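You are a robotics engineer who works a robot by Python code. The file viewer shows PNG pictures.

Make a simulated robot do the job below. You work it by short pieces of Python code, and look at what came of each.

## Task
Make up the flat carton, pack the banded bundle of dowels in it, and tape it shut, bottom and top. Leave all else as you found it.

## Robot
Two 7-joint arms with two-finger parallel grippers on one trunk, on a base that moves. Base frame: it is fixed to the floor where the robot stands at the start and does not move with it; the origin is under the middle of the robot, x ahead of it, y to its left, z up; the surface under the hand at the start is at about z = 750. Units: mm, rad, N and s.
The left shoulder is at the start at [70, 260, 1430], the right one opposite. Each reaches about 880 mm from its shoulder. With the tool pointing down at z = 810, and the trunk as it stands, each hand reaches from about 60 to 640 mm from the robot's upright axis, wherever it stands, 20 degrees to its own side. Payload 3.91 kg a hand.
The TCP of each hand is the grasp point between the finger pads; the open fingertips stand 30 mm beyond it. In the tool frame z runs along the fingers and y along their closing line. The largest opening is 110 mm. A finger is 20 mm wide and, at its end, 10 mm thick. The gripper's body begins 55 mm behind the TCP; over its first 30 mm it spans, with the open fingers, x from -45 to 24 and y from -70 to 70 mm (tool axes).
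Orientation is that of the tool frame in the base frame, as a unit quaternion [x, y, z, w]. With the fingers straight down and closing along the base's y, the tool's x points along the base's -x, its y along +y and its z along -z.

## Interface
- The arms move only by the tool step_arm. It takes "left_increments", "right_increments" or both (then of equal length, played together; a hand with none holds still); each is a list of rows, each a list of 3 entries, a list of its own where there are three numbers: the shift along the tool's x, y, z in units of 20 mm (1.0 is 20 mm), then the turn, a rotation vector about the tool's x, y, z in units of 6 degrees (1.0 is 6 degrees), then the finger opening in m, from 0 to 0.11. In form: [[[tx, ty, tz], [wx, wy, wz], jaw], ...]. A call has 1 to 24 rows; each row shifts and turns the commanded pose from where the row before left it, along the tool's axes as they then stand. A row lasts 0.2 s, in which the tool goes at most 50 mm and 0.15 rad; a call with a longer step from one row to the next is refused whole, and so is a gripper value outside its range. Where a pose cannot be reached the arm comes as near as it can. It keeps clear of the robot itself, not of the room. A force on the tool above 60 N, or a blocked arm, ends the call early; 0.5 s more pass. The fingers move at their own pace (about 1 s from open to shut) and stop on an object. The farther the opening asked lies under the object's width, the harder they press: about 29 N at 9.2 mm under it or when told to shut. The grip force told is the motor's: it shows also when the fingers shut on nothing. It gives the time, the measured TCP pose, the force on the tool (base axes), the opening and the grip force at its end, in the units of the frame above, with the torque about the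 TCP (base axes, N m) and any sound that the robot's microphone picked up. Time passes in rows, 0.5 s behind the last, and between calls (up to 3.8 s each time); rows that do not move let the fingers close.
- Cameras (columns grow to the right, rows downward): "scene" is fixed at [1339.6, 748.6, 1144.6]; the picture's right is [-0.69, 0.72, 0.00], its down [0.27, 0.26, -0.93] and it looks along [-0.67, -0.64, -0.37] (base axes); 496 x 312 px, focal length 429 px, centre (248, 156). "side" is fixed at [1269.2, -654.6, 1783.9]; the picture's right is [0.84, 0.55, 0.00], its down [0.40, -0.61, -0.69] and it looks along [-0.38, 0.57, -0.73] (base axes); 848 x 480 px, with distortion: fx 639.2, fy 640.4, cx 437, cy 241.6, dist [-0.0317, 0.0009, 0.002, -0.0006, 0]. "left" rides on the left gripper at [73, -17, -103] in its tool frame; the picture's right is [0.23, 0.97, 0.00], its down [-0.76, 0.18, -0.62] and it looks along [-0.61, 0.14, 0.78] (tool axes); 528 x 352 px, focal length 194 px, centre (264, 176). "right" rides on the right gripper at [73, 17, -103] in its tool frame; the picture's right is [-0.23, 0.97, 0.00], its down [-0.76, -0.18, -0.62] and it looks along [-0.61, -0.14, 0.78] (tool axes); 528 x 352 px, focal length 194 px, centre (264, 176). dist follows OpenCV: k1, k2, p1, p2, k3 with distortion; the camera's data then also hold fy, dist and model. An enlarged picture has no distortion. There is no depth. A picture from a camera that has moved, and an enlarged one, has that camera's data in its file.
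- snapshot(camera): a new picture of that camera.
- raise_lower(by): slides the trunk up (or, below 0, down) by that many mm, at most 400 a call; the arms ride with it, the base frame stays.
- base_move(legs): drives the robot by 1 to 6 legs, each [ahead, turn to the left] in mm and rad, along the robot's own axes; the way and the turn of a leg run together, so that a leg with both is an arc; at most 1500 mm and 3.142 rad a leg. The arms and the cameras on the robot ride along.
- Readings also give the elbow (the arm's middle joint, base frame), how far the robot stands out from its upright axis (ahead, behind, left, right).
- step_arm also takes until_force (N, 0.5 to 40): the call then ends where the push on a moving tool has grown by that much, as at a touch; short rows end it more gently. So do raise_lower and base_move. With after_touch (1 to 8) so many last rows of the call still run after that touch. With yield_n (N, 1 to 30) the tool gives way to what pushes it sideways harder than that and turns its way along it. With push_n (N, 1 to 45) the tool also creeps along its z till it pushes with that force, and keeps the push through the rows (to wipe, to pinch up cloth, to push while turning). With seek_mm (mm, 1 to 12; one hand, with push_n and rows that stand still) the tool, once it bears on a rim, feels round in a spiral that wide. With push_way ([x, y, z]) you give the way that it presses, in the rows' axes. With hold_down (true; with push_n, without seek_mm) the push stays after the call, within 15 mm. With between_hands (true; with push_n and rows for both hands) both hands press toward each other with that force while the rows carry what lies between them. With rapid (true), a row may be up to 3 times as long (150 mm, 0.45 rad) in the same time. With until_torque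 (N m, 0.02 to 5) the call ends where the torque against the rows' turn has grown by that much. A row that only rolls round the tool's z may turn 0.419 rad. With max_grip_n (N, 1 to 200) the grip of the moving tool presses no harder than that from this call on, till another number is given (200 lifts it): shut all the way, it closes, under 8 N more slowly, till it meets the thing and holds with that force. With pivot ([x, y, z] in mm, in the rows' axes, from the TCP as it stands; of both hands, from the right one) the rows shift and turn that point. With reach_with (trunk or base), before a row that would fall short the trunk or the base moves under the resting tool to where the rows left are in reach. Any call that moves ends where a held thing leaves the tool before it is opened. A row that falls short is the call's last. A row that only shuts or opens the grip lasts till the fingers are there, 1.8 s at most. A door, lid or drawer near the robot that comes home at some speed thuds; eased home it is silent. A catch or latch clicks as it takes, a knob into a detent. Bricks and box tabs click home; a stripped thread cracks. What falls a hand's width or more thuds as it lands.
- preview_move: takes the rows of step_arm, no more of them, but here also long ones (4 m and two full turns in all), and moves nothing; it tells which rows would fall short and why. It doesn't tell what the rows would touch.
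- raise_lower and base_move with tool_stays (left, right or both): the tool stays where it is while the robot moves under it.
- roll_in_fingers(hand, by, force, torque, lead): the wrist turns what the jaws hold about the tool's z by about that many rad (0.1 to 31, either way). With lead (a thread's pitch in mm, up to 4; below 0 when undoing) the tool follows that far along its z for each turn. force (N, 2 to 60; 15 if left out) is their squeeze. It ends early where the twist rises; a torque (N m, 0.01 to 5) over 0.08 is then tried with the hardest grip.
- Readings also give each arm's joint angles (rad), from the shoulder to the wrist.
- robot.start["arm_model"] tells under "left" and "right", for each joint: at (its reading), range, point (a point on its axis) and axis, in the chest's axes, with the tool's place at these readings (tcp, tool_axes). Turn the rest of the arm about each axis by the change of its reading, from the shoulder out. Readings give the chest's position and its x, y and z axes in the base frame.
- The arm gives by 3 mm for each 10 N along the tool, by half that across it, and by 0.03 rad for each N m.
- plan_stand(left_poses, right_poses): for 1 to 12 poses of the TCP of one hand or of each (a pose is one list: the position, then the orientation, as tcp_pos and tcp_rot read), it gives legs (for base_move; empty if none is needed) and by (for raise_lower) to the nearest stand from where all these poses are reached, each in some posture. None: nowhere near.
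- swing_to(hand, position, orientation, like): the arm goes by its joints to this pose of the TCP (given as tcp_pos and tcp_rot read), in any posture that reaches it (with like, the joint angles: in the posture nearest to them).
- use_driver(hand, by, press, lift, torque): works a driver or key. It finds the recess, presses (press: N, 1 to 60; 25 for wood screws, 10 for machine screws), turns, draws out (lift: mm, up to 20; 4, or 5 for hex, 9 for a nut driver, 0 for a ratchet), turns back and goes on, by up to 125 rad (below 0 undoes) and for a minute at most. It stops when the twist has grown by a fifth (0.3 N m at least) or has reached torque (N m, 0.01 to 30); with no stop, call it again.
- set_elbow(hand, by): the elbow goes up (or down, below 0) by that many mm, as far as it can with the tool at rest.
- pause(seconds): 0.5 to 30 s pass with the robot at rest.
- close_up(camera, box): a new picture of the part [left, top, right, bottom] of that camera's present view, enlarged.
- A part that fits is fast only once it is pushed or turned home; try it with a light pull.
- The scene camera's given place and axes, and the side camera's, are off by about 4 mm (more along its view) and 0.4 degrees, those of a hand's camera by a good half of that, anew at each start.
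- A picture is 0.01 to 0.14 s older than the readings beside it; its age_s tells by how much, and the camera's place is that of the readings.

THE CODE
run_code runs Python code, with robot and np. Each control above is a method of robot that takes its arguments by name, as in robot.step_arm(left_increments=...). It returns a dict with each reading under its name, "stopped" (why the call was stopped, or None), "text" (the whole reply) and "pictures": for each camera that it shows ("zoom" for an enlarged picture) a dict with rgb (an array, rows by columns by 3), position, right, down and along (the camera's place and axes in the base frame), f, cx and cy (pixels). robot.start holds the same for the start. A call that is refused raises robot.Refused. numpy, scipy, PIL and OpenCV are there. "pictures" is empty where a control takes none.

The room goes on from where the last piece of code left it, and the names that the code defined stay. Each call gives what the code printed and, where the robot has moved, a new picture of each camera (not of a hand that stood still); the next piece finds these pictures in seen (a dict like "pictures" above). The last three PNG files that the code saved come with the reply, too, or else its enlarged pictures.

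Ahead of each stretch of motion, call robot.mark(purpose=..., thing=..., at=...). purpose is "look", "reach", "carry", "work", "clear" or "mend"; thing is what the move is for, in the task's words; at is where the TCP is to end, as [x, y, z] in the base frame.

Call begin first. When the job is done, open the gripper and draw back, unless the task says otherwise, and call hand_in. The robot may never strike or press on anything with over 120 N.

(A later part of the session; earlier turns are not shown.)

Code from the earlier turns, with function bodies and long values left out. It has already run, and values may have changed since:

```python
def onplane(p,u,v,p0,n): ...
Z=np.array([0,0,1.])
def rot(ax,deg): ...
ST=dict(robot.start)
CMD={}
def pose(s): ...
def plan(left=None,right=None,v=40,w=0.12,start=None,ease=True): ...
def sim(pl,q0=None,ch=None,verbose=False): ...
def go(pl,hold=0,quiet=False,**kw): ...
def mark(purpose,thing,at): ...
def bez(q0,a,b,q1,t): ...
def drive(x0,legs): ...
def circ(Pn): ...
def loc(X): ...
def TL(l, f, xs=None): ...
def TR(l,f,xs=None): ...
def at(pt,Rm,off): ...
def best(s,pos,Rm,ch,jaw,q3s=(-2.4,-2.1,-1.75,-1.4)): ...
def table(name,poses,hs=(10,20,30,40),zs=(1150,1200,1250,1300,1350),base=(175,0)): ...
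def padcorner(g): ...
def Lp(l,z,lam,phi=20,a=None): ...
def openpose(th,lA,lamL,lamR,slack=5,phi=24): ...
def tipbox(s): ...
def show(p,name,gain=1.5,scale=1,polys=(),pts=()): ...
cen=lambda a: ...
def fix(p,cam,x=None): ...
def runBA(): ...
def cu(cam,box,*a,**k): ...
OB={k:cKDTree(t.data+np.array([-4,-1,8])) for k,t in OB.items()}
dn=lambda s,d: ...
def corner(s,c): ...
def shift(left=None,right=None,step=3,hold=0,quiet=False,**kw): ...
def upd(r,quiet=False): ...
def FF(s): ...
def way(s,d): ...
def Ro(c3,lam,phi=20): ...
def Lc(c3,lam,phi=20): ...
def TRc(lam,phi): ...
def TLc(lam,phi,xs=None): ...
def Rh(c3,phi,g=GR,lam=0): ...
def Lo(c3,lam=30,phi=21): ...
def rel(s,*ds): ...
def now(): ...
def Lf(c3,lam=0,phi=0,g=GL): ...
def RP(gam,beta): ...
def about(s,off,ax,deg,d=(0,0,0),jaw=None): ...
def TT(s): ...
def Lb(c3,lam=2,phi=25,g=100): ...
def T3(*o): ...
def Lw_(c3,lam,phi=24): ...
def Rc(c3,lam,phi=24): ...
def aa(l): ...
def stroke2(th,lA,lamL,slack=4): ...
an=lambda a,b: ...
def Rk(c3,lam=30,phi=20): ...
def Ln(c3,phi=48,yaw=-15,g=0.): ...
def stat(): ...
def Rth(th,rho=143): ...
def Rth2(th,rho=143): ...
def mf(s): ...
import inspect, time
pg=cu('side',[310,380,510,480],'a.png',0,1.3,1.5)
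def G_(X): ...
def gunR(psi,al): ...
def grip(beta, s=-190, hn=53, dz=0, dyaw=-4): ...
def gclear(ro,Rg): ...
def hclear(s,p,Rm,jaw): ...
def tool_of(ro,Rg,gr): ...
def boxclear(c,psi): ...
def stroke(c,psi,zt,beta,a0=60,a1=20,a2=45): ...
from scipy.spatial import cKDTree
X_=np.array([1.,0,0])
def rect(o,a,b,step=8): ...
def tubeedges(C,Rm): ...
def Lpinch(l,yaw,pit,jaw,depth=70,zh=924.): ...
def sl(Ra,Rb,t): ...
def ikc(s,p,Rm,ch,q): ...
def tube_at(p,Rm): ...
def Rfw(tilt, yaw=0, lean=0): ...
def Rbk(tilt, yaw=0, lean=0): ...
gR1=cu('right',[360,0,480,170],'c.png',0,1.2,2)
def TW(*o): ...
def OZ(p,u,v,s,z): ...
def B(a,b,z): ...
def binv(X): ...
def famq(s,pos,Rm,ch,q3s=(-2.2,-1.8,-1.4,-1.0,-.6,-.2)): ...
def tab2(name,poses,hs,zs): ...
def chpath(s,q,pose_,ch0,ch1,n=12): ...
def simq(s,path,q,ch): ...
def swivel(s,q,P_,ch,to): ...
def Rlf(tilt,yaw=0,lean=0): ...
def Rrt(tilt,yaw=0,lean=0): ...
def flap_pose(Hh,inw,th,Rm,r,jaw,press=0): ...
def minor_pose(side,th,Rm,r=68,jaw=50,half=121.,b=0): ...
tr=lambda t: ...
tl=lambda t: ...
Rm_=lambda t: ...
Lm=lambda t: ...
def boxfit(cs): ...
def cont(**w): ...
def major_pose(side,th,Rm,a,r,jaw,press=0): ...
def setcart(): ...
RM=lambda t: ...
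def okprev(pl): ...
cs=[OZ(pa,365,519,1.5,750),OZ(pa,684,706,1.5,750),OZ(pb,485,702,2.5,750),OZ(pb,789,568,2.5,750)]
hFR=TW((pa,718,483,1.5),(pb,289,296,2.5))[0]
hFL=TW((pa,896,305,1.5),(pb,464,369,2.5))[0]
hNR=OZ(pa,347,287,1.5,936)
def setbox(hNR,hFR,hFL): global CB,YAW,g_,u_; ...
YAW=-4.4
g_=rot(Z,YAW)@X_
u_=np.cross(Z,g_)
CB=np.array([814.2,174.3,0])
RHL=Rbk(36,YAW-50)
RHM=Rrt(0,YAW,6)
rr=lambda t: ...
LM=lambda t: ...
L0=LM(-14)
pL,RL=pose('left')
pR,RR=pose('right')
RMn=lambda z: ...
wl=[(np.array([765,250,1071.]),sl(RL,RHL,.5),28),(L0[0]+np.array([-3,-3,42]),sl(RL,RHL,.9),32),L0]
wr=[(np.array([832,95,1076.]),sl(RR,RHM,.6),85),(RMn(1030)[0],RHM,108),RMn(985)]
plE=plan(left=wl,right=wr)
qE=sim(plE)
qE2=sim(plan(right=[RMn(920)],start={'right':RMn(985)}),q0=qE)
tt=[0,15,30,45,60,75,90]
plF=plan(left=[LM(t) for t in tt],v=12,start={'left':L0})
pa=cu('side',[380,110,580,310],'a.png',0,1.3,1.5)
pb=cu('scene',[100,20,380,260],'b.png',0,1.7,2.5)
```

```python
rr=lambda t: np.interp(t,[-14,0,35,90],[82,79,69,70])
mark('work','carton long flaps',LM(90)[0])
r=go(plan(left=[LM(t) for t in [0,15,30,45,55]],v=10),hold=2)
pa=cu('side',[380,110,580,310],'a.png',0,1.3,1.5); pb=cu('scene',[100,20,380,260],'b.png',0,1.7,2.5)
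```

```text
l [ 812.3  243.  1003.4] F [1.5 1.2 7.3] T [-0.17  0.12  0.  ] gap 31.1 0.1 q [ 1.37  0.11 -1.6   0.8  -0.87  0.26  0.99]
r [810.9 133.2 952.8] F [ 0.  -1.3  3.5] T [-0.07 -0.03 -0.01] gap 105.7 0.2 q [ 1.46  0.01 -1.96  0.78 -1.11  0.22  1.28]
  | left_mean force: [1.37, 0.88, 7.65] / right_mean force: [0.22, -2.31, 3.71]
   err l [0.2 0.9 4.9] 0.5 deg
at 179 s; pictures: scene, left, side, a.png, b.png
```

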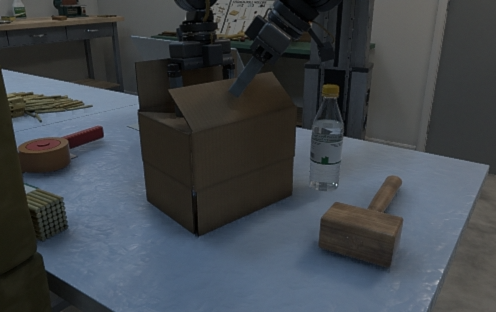

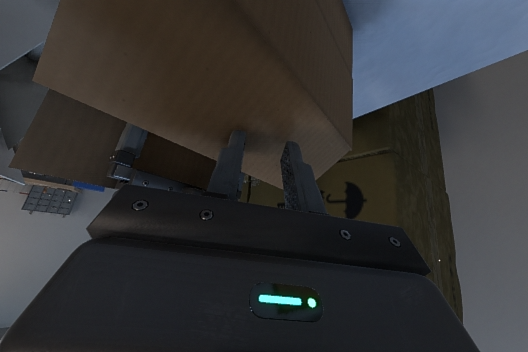

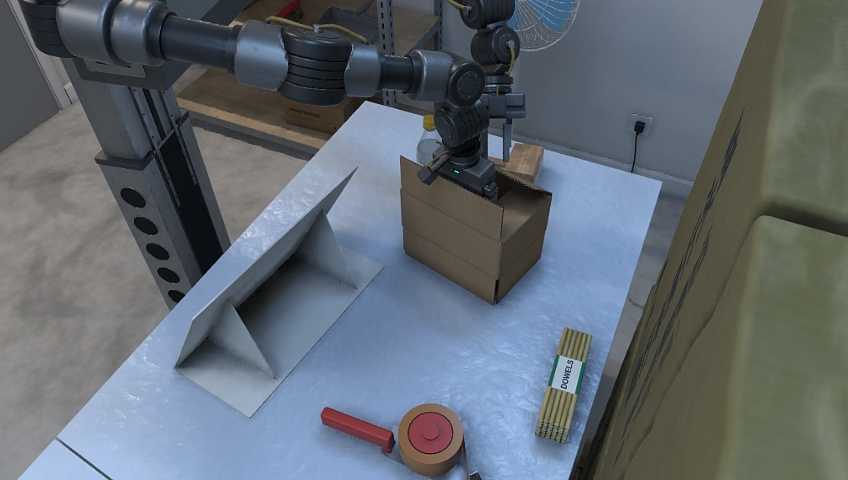

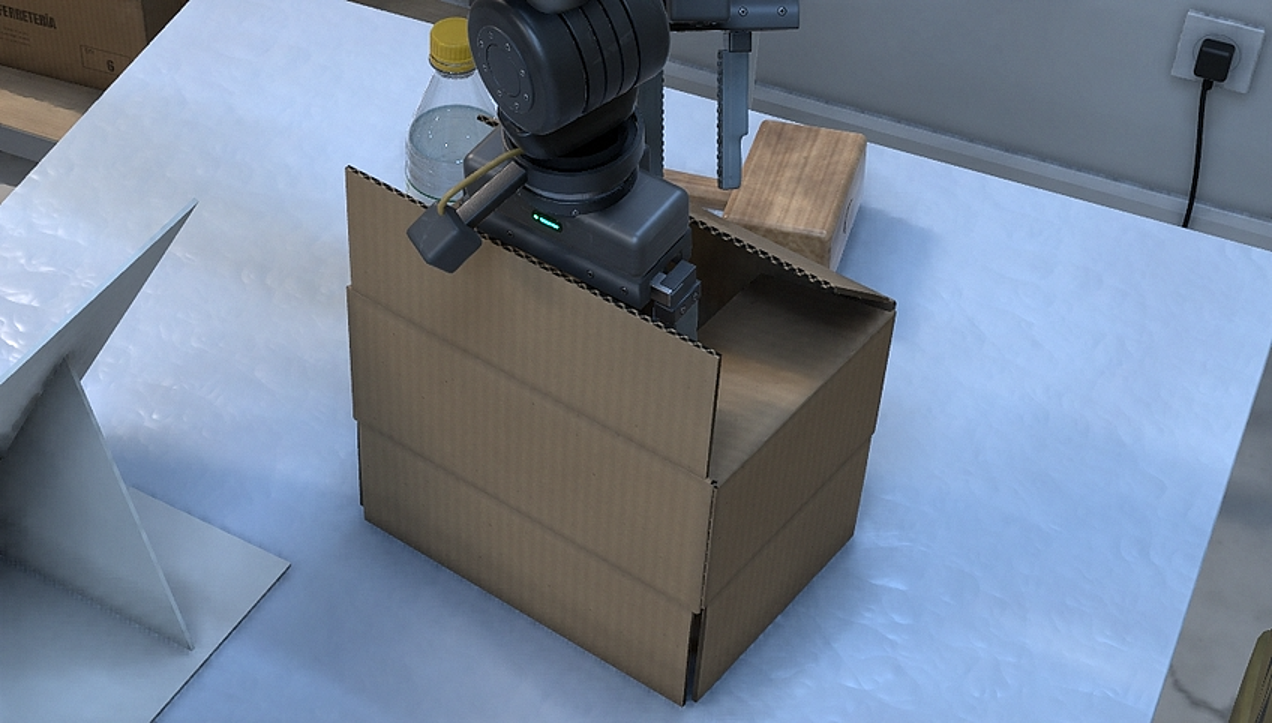

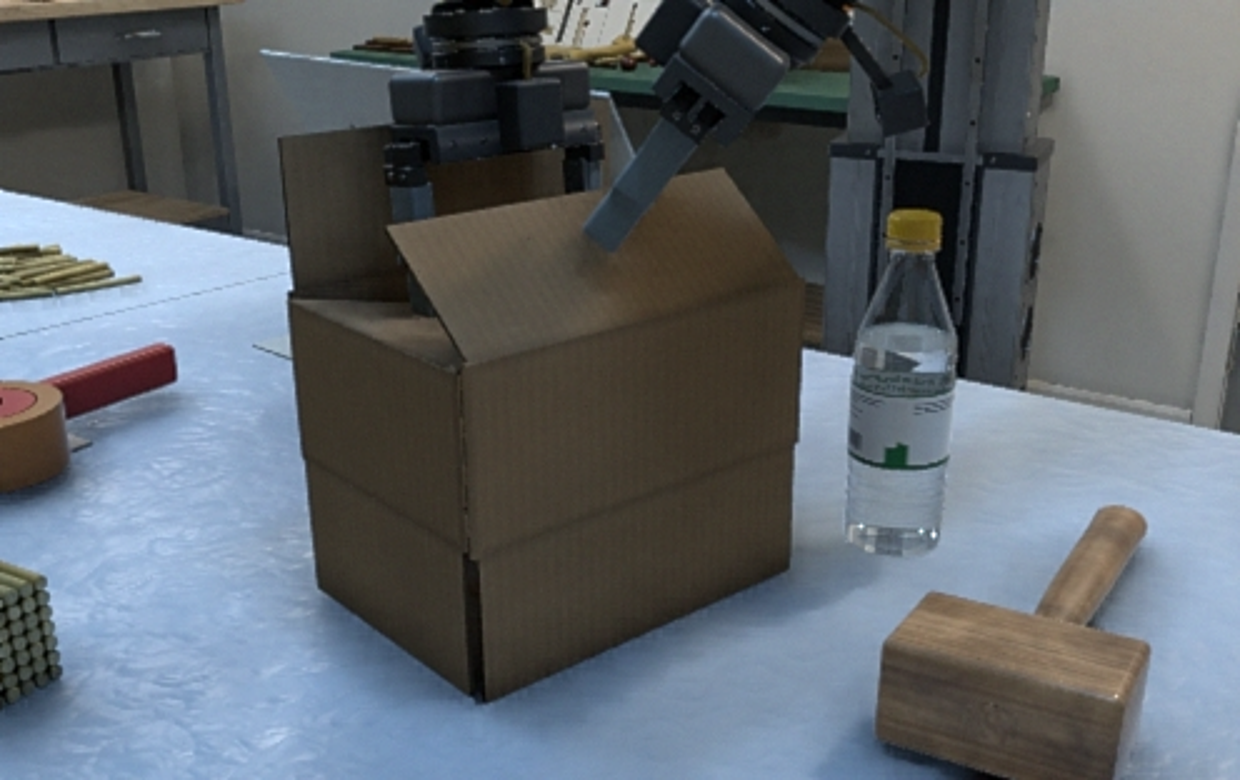

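```python
rr=lambda t: np.interp(t,[-14,0,35,55,90],[82,79,69,69.4,76])
def tips(s):
    p,Rm=pose(s); j=ST[s+'_finger_gap']; E=[binv(p+Rm@np.array([x,y*(j/2+d),30.])) for y in (-1,1) for d in (0,10) for x in (-10,10)]
    zmin=min(e[2] for e in E); return [list(e) for e in E if e[2]<zmin+4]
e=LM(90)
r=go(plan(left=[LM(70),LM(82),(e[0]-3*Z,e[1],32)],v=8,start={'left':CMD['left']}),hold=2); print(tips('left'))
pa=cu('side',[380,110,580,310],'a.png',0,1.3,1.5); pb=cu('scene',[100,20,380,260],'b.png',0,1.7,2.5)
```

```text
l [811.1 223.8 967.8] F [-1.2  2.9  8.5] T [ 0.05 -0.06  0.03] gap 31.2 0.1 q [ 1.31  0.06 -1.61  0.75 -0.83  0.24  0.97]
r [810.8 133.2 952.8] F [ 1.2 -2.4  2.8] T [-0.1  -0.04 -0.03] gap 105.9 0.2 q [ 1.46  0.01 -1.96  0.78 -1.11  0.22  1.28]
  | left_mean force: [-0.63, 3.58, 7.86] / right_mean force: [0.88, -2.45, 2.53]
   err l [0.7 3.2 2.2] 0.6 deg
[[np.float64(-12.7), np.float64(31.9), np.float64(937.6)], [np.float64(-20.4), np.float64(25.6), np.float64(937.5)], [np.float64(11.4), np.float64(51.8), np.float64(937.8)], [np.float64(19.1), np.float64(58.2), np.float64(937.8)]]
at 180 s; pictures: scene, left, side, a.png, b.png
```

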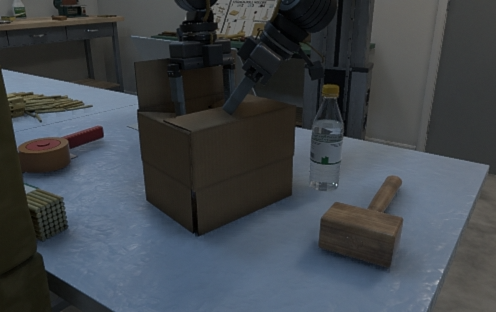

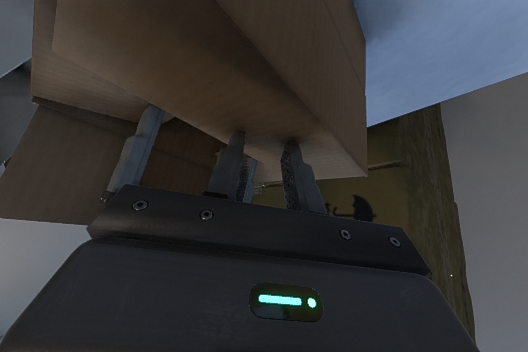

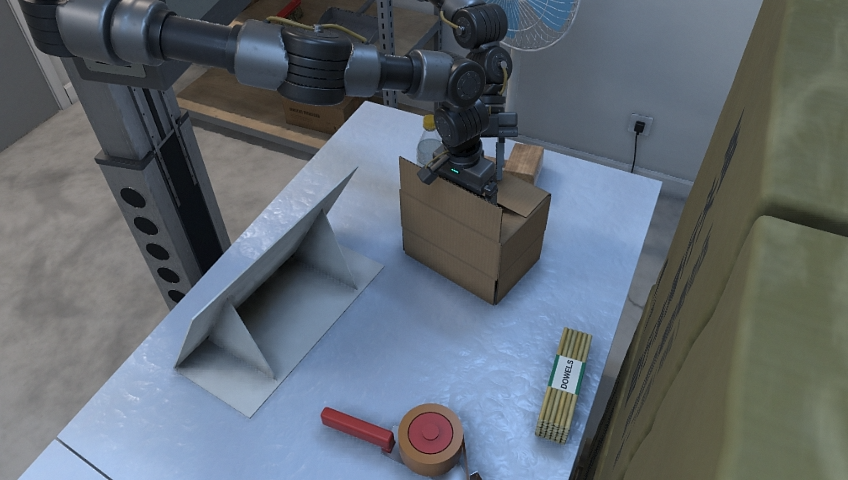

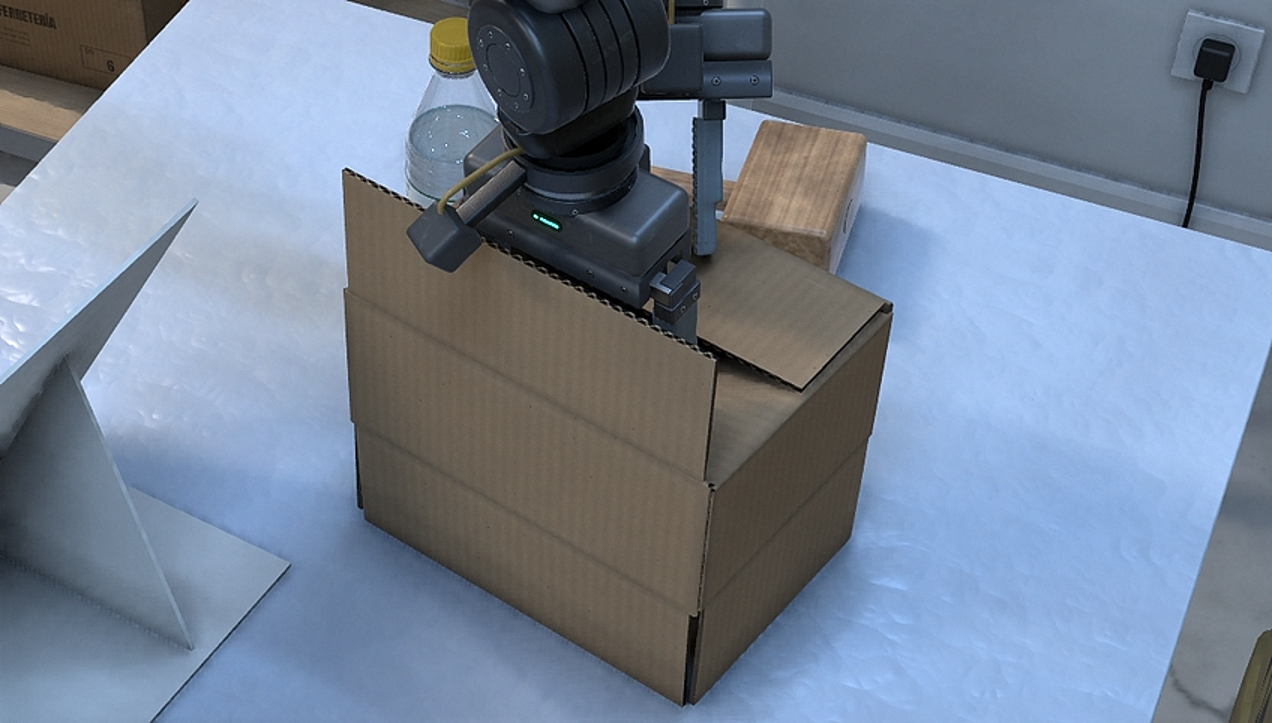

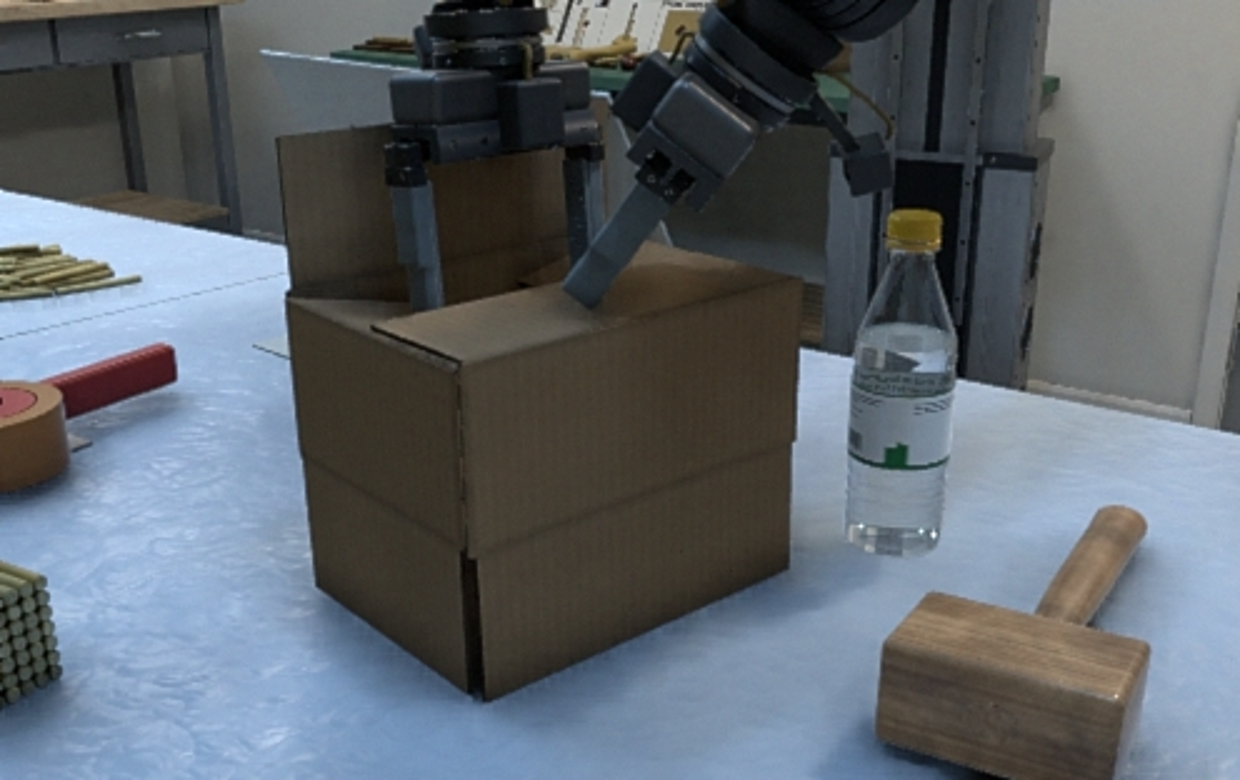

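```python
def tips(s):
    p,Rm=pose(s); j=ST[s+'_finger_gap']; E=[binv(p+Rm@np.array([x,y*(j/2+d),30.])) for y in (-1,1) for d in (0,10) for x in (-10,10)]
    zmin=min(e[2] for e in E); return np.array([e for e in E if e[2]<zmin+4]).tolist()
RHR=Rrt(0,YAW,40)
rq=lambda t: np.interp(t,[-18,0,35,90],[80,78,67,64])
RM=lambda t: major_pose(-1,t,RHR,0,rq(t),60)
R0=RM(-16); pR,RR=pose('right')
OB['carton']=cKDTree(rect(B(-117,-90,750),g_*234,Z*272))
wr=[(RMn(990)[0],RHM,108),(RMn(1036)[0]-u_*8,sl(RHM,RHR,.2),95),(at(B(0,-92,1042),sl(RHM,RHR,.65),[0,0,30]),sl(RHM,RHR,.65),72),(R0[0]+np.array([0,-2,20]),sl(RHM,RHR,.95),60),R0]
cl=CMD['left']; wl=[(cl[0]+u_*4-Z*1,cl[1],32)]*5
plE=plan(left=wl,right=wr,start={'left':cl}); qE=sim(plE); ok=okprev(plE)
if ok:
    mark('reach','carton long flaps',R0[0]); r=go(plE)
    mark('work','carton long flaps',RM(90)[0])
    r=go(plan(right=[RM(t) for t in [0,15,30,45,60]],v=10),hold=2)
pa=cu('side',[380,110,580,310],'a.png',0,1.3,1.5); pb=cu('scene',[100,20,380,260],'b.png',0,1.7,2.5)
```

```text
sim left 9 rows err 0 margin 0.45 {'board': 199, 'bottle': 70, 'mallet': 199, 'gun': 443, 'dowels': 314, 'carton': 104, 'table': 186} end [ 1.31  0.05 -1.62  0.73 -0.83  0.24  0.97]
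sim right 9 rows err 0 margin 0.26 {'board': 118, 'bottle': 167, 'mallet': 288, 'gun': 314, 'dowels': 254, 'carton': 18, 'table': 192} end [ 1.37  0.73 -1.61  1.58 -0.73  0.07  1.24]
   arm-arm 42
preview: every row is in reach
l [811.4 224.3 969.4] F [-3.   0.7 10.4] T [-0.07  0.02 -0.06] gap 31.2 0.0 q [ 1.31  0.06 -1.61  0.74 -0.83  0.25  0.96]
r [ 803.6   39.6 1027.2] F [ 0.8 -1.   0.5] T [-0.01 -0.01 -0.02] gap 60.0 0.1 q [ 1.36  0.72 -1.62  1.57 -0.72  0.08  1.25]
   err l [ 0.7 -0.3  4.8] 0.6 deg
   err r [-0.2  0.8 -2.6] 0.5 deg
l [810.8 226.6 968.2] F [-0.6  1.3  9. ] T [-0.05 -0.03 -0.01] gap 31.3 0.0 q [ 1.31  0.06 -1.61  0.73 -0.82  0.25  0.96]
r [812.  117.1 995.2] F [-0.1 -0.6  8.2] T [0.1  0.12 0.01] gap 60.1 0.3 q [ 1.32  0.51 -1.65  1.36 -0.66  0.06  1.23]
  | left_mean force: [0.0, 1.09, 9.91] / right_mean force: [-0.77, -0.78, 8.19]
   err r [2.3 0.7 4.5] 0.6 deg
at 186 s; pictures: scene, right, side, a.png, b.png
```

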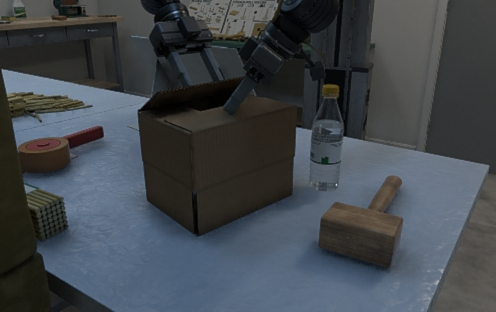

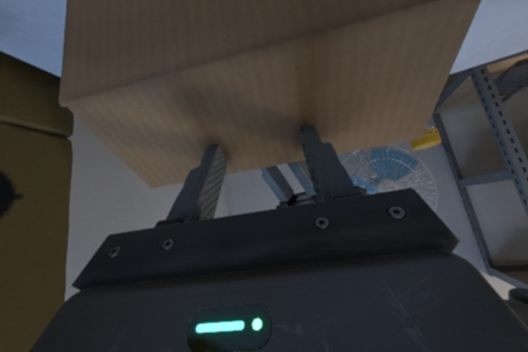

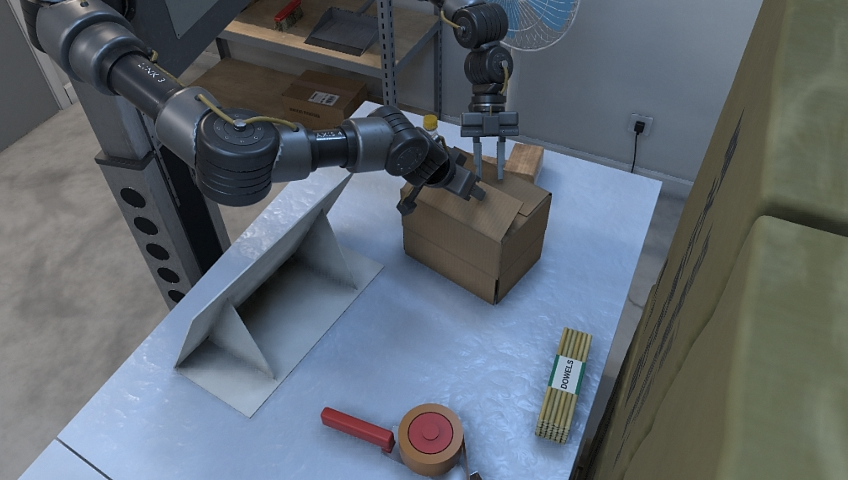

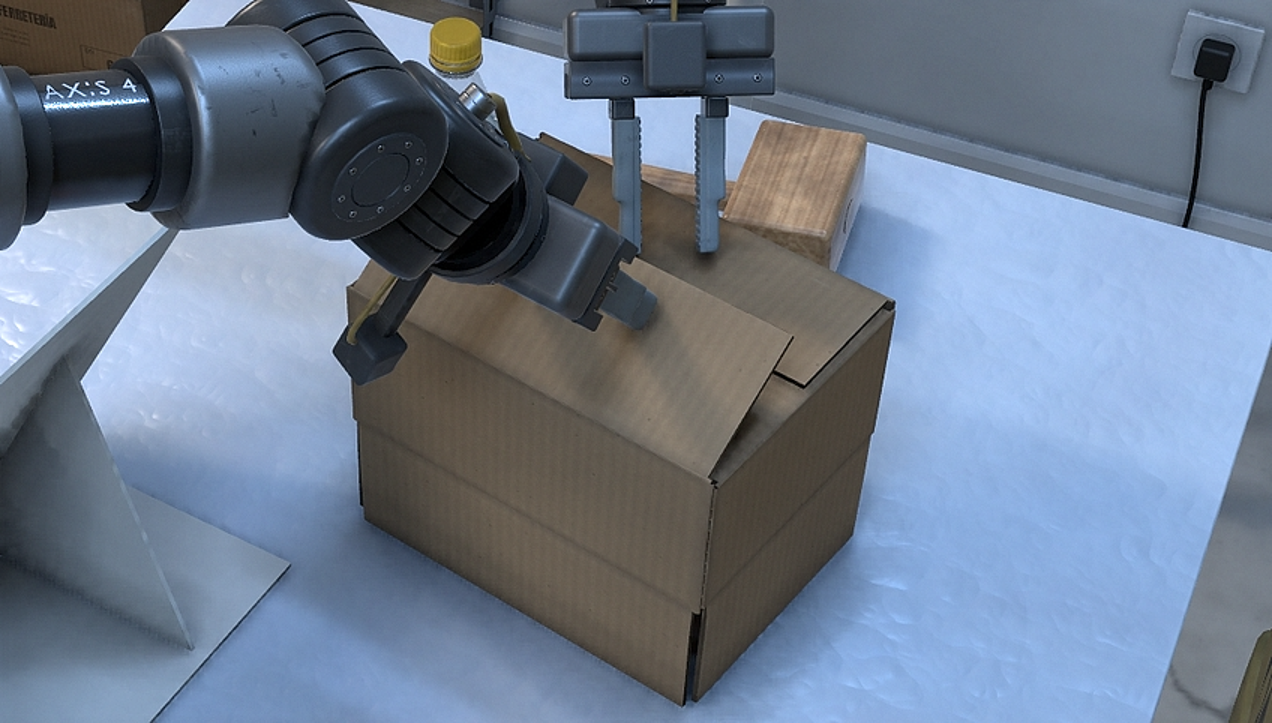

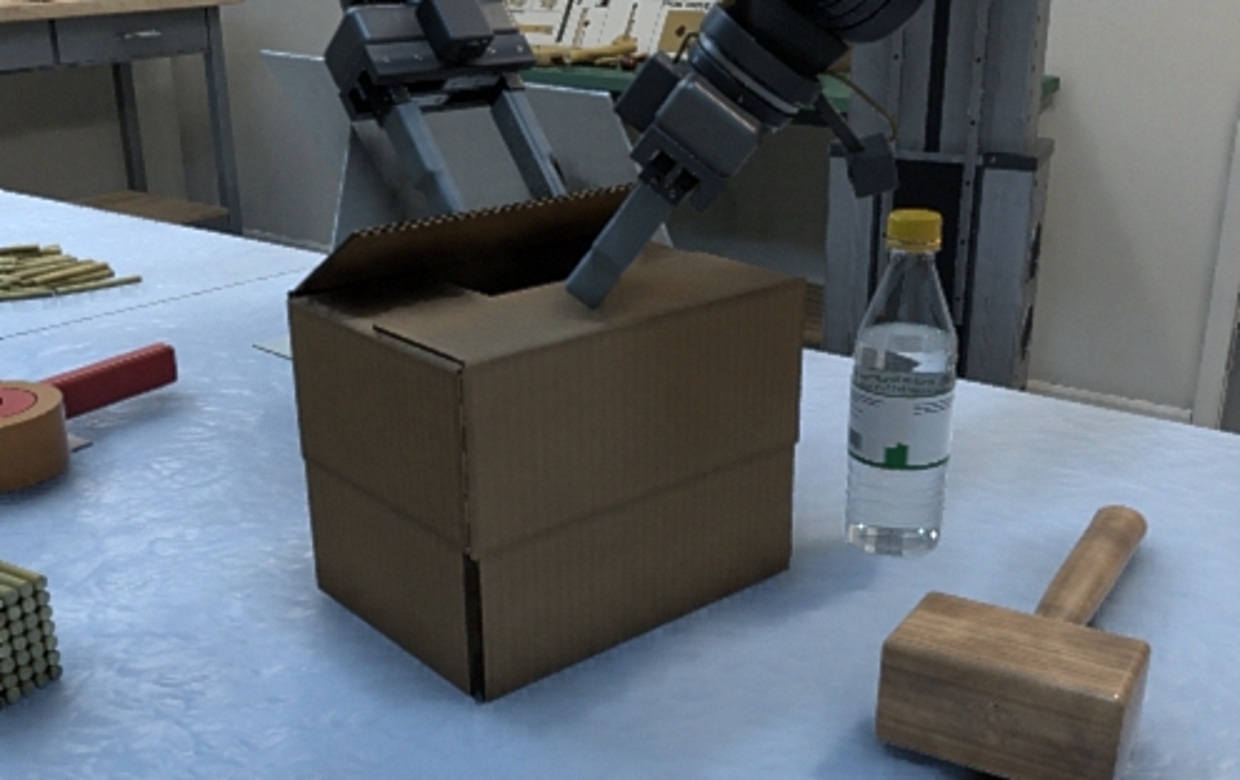

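```python
e=RM(90)
r=go(plan(right=[RM(72),RM(83),(e[0]-3.5*Z,e[1],60)],v=8,start={'right':CMD['right']}),hold=2); print(tips('left'),tips('right'))
cl=CMD['left']; bL=np.mean(np.array(tips('left'))[:,1]); print(bL)
wl=[(cl[0]+Z*6-u_*4,cl[1],32),(cl[0]+Z*7-u_*(bL/2),cl[1],32),(cl[0]+Z*7-u_*(bL+4),cl[1],32)]
oc=OB.pop('carton'); plG=plan(left=wl,v=8,start={'left':cl}); sim(plG)
pa=cu('side',[380,110,580,310],'a.png',0,1.3,1.5); pb=cu('scene',[100,20,380,260],'b.png',0,1.7,2.5)
```

```text
l [810.7 226.1 968.1] F [-1.   0.9 10.3] T [-0.03 -0.03  0.05] gap 31.3 0.1 q [ 1.31  0.06 -1.61  0.74 -0.82  0.25  0.96]
r [811.3 124.4 968.9] F [0.  0.6 5.1] T [ 0.12  0.1  -0.02] gap 60.0 0.0 q [ 1.28  0.47 -1.66  1.29 -0.63  0.07  1.19]
  | left_mean force: [-0.85, -0.02, 10.04] / right_mean force: [0.54, 0.79, 6.1]
   err r [ 0.8 -1.6  4.5] 0.5 deg
[[-13.2, 33.9, 938.0], [-20.9, 27.5, 938.0], [10.9, 53.8, 938.1], [18.6, 60.2, 938.1]] [[31.0, -38.0, 939.7], [41.0, -38.0, 939.7], [-29.0, -38.2, 939.5], [-39.0, -38.3, 939.5]]
43.849999999999994
sim left 8 rows err 0 margin 0.42 {'board': 161, 'bottle': 70, 'mallet': 204, 'gun': 408, 'dowels': 300, 'table': 190} end [ 1.3   0.02 -1.59  0.81 -0.83  0.15  1.03]
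   arm-arm 9
at 188 s; pictures: scene, right, side, a.png, b.png
```

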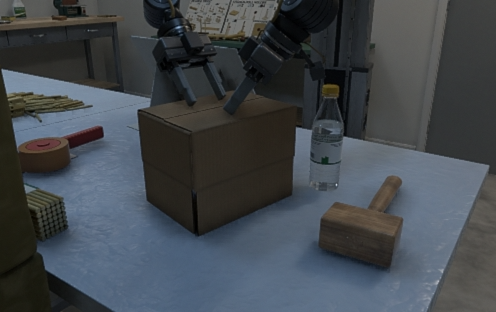

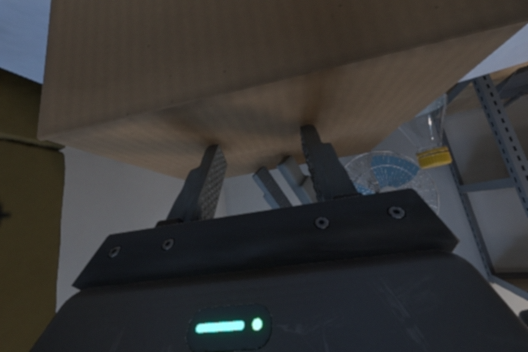

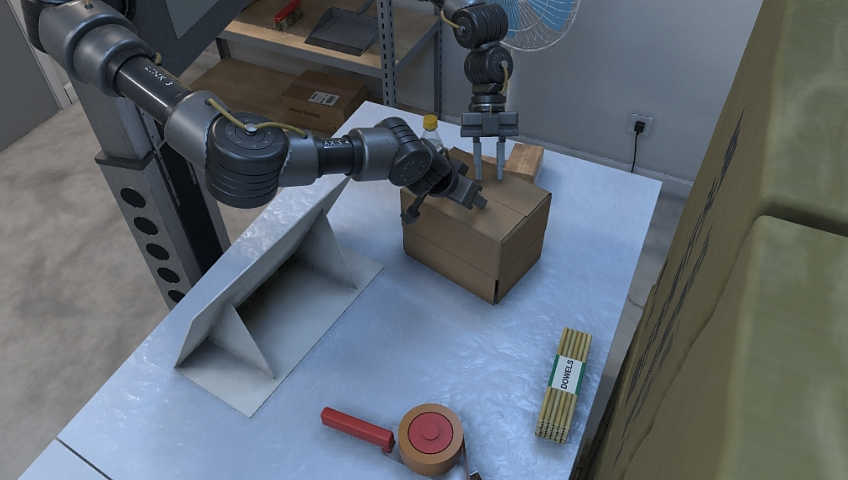

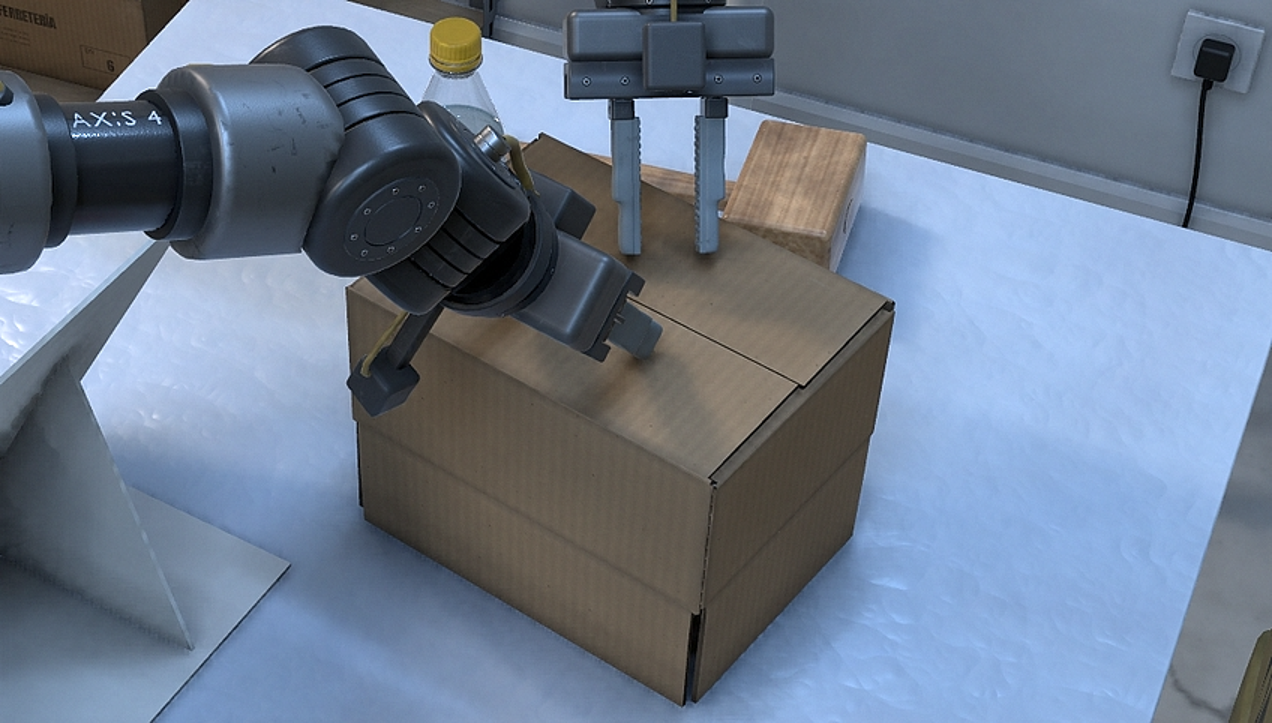

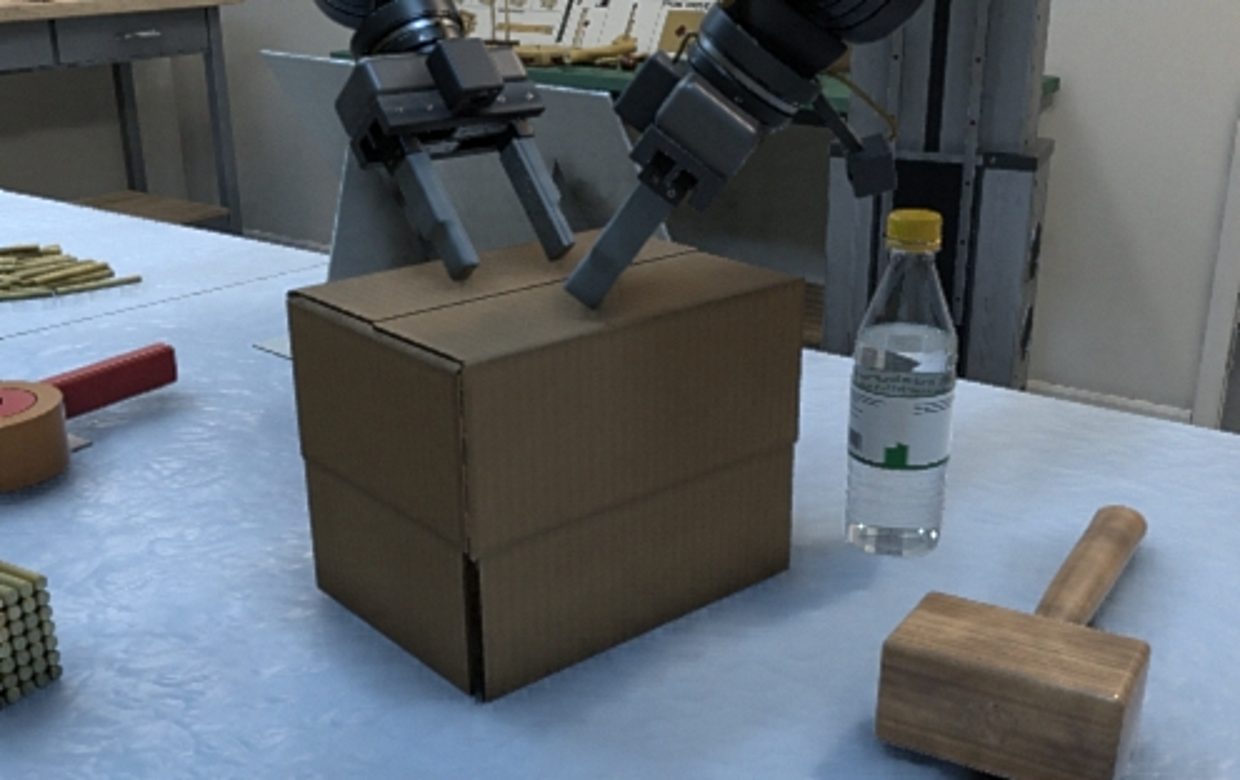

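```python
cl=CMD['left']; cr=CMD['right']
wl=[(cl[0]+Z*6-u_*4,cl[1],32),(cl[0]+Z*7-u_*(bL/2)+g_*3,cl[1],32),(cl[0]+Z*7-u_*(bL+6)+g_*5,cl[1],32)]
wr=[(cr[0]-Z*1.5+u_*2,cr[1],60)]*3
mark('work','carton long flaps',wl[-1][0]-9*Z)
plG=plan(left=wl,right=wr,v=8,start=dict(CMD)); sim(plG)
r=go(plG); print(tips('left'))
cl=CMD['left']
r=go(plan(left=[(cl[0]-Z*8.5+u_*4,cl[1],32)],v=4,start={'left':cl}),hold=2); print(tips('left'))
pa=cu('side',[380,110,580,310],'a.png',0,1.3,1.5); pb=cu('scene',[100,20,380,260],'b.png',0,1.7,2.5)
```

```text
sim left 8 rows err 0 margin 0.39 {'board': 162, 'bottle': 72, 'mallet': 204, 'gun': 404, 'dowels': 295, 'table': 191} end [ 1.3  -0.01 -1.6   0.76 -0.83  0.17  1.03]
sim right 8 rows err 0 margin 0.84 {'board': 111, 'bottle': 179, 'mallet': 283, 'gun': 308, 'dowels': 272, 'table': 185} end [ 1.28  0.46 -1.66  1.28 -0.63  0.07  1.19]
   arm-arm 13
l [812.4 175.2 972.6] F [0.4 2.2 2.2] T [ 0.06 -0.07  0.03] gap 31.5 0.4 q [ 1.3  -0.   -1.59  0.76 -0.83  0.16  1.01]
r [812.7 126.4 967.3] F [-2.1 -2.4  9.4] T [ 0.08  0.08 -0.01] gap 60.1 0.4 q [ 1.28  0.47 -1.66  1.29 -0.63  0.07  1.19]
   err l [0.5 0.7 1. ] 0.4 deg
   err r [ 2.1 -1.6  4.4] 0.4 deg
[[-7.8, -16.6, 942.4], [-15.5, -23.0, 942.4], [16.4, 3.5, 942.5], [24.1, 9.9, 942.5]]
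l [811.7 176.2 968.3] F [ 0.  -1.8 11.1] T [-0.17 -0.01 -0.03] gap 31.0 0.1 q [ 1.29 -0.01 -1.59  0.74 -0.82  0.18  1.  ]
r [812.2 128.1 966.9] F [0.3 0.9 7.1] T [0.16 0.08 0.03] gap 60.1 0.5 q [ 1.28  0.46 -1.66  1.28 -0.63  0.08  1.19]
  | left_mean force: [-0.93, -2.34, 10.32] / right_mean force: [0.3, 0.99, 6.92]
   err l [-0.5 -2.3  5.2] 0.8 deg
[[-8.3, -15.7, 938.2], [-16.0, -22.1, 938.2], [15.6, 4.0, 938.3], [23.4, 10.3, 938.3]]
at 191 s; pictures: scene, left, side, a.png, b.png
```

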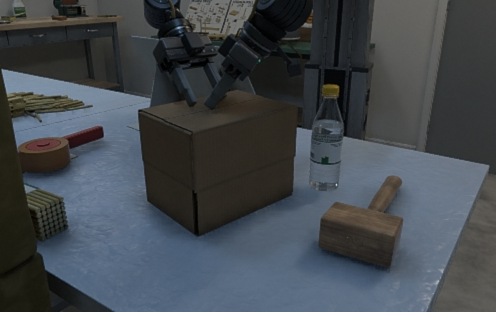

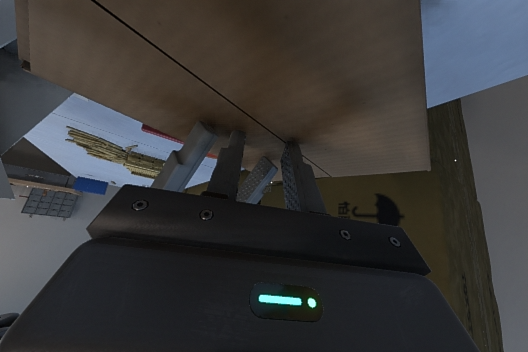

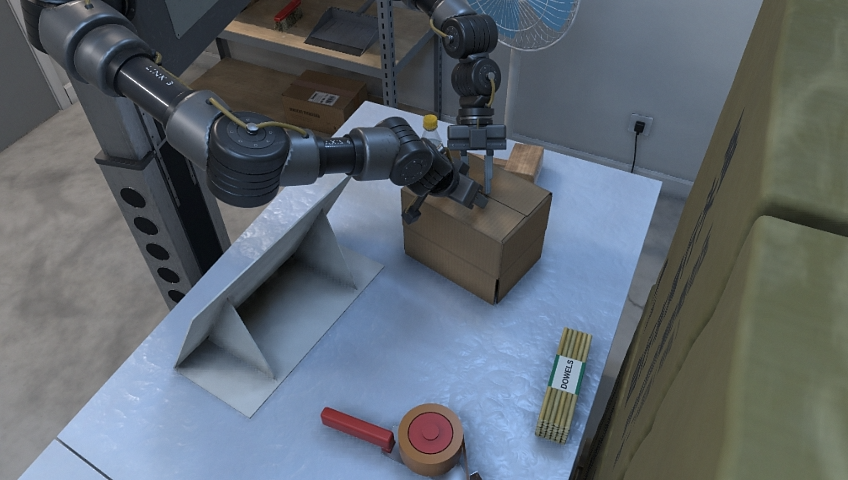

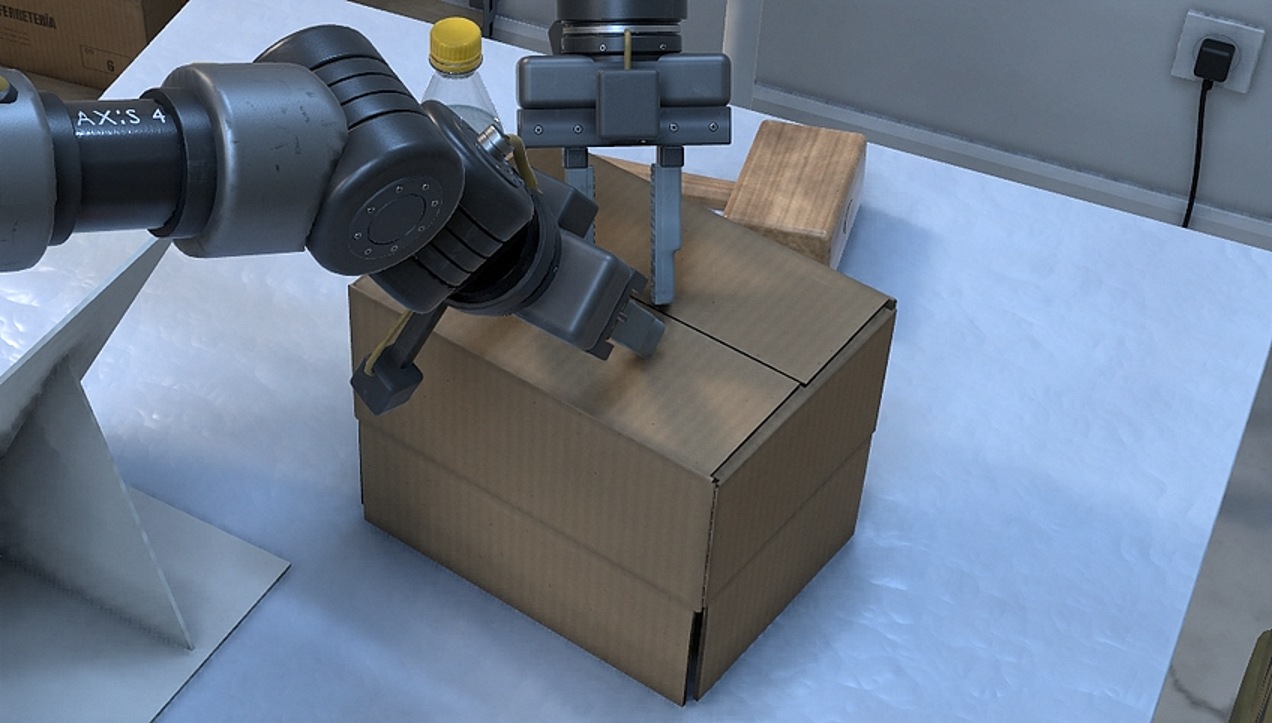

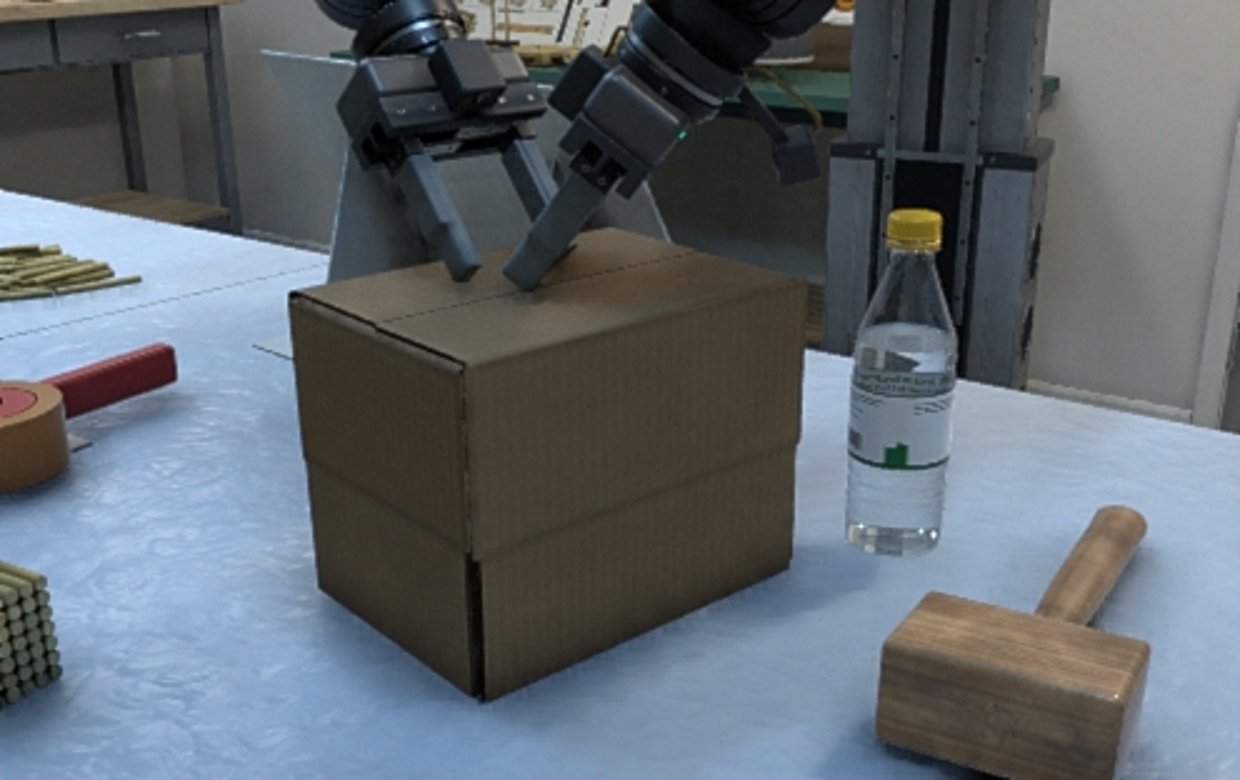

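```python
print(TW((pg,86,238,1.5),(gR1,779,663,2)),TW((pg,515,402,1.5),(gR1,694,390,2)),'hub',TW((pg,767,370,1.5),(gR1,597,276,2)),'plate',TW((pg,535,327,1.5),(gR1,549,474,2)))
def hbox(c,ang,l0,l1,w,z0,z1):
    d=rot(Z,ang)@X_; n=np.cross(Z,d); c=np.array([c[0],c[1],0.])
    return [[c+d*a+n*b+Z*z for a,b in ((l0,-w/2),(l1,-w/2),(l1,w/2),(l0,w/2))] for z in (z0,z1)]
HB=hbox((870,-297.5),11.5,-65,65,22,763,793)
show(pg,'a.png',1.3,1.5,polys=HB); show(gR1,'b.png',1.3,2,polys=HB)
pc=cu('scene',[10,115,110,180]); show(pc,'c.png',1.7,2,polys=HB)
```

```text
(array([ 806. , -310.1,  791.6]), [0.1, 0.1]) (array([ 931.4, -284.6,  791.6]), [0.3, 0.3]) hub (array([ 985.4, -246.2,  804.6]), [0.5, 0.5]) plate (array([ 908.6, -247.8,  749.6]), [0.2, 0.2])
at 191 s; pictures: a.png, b.png, c.png
```

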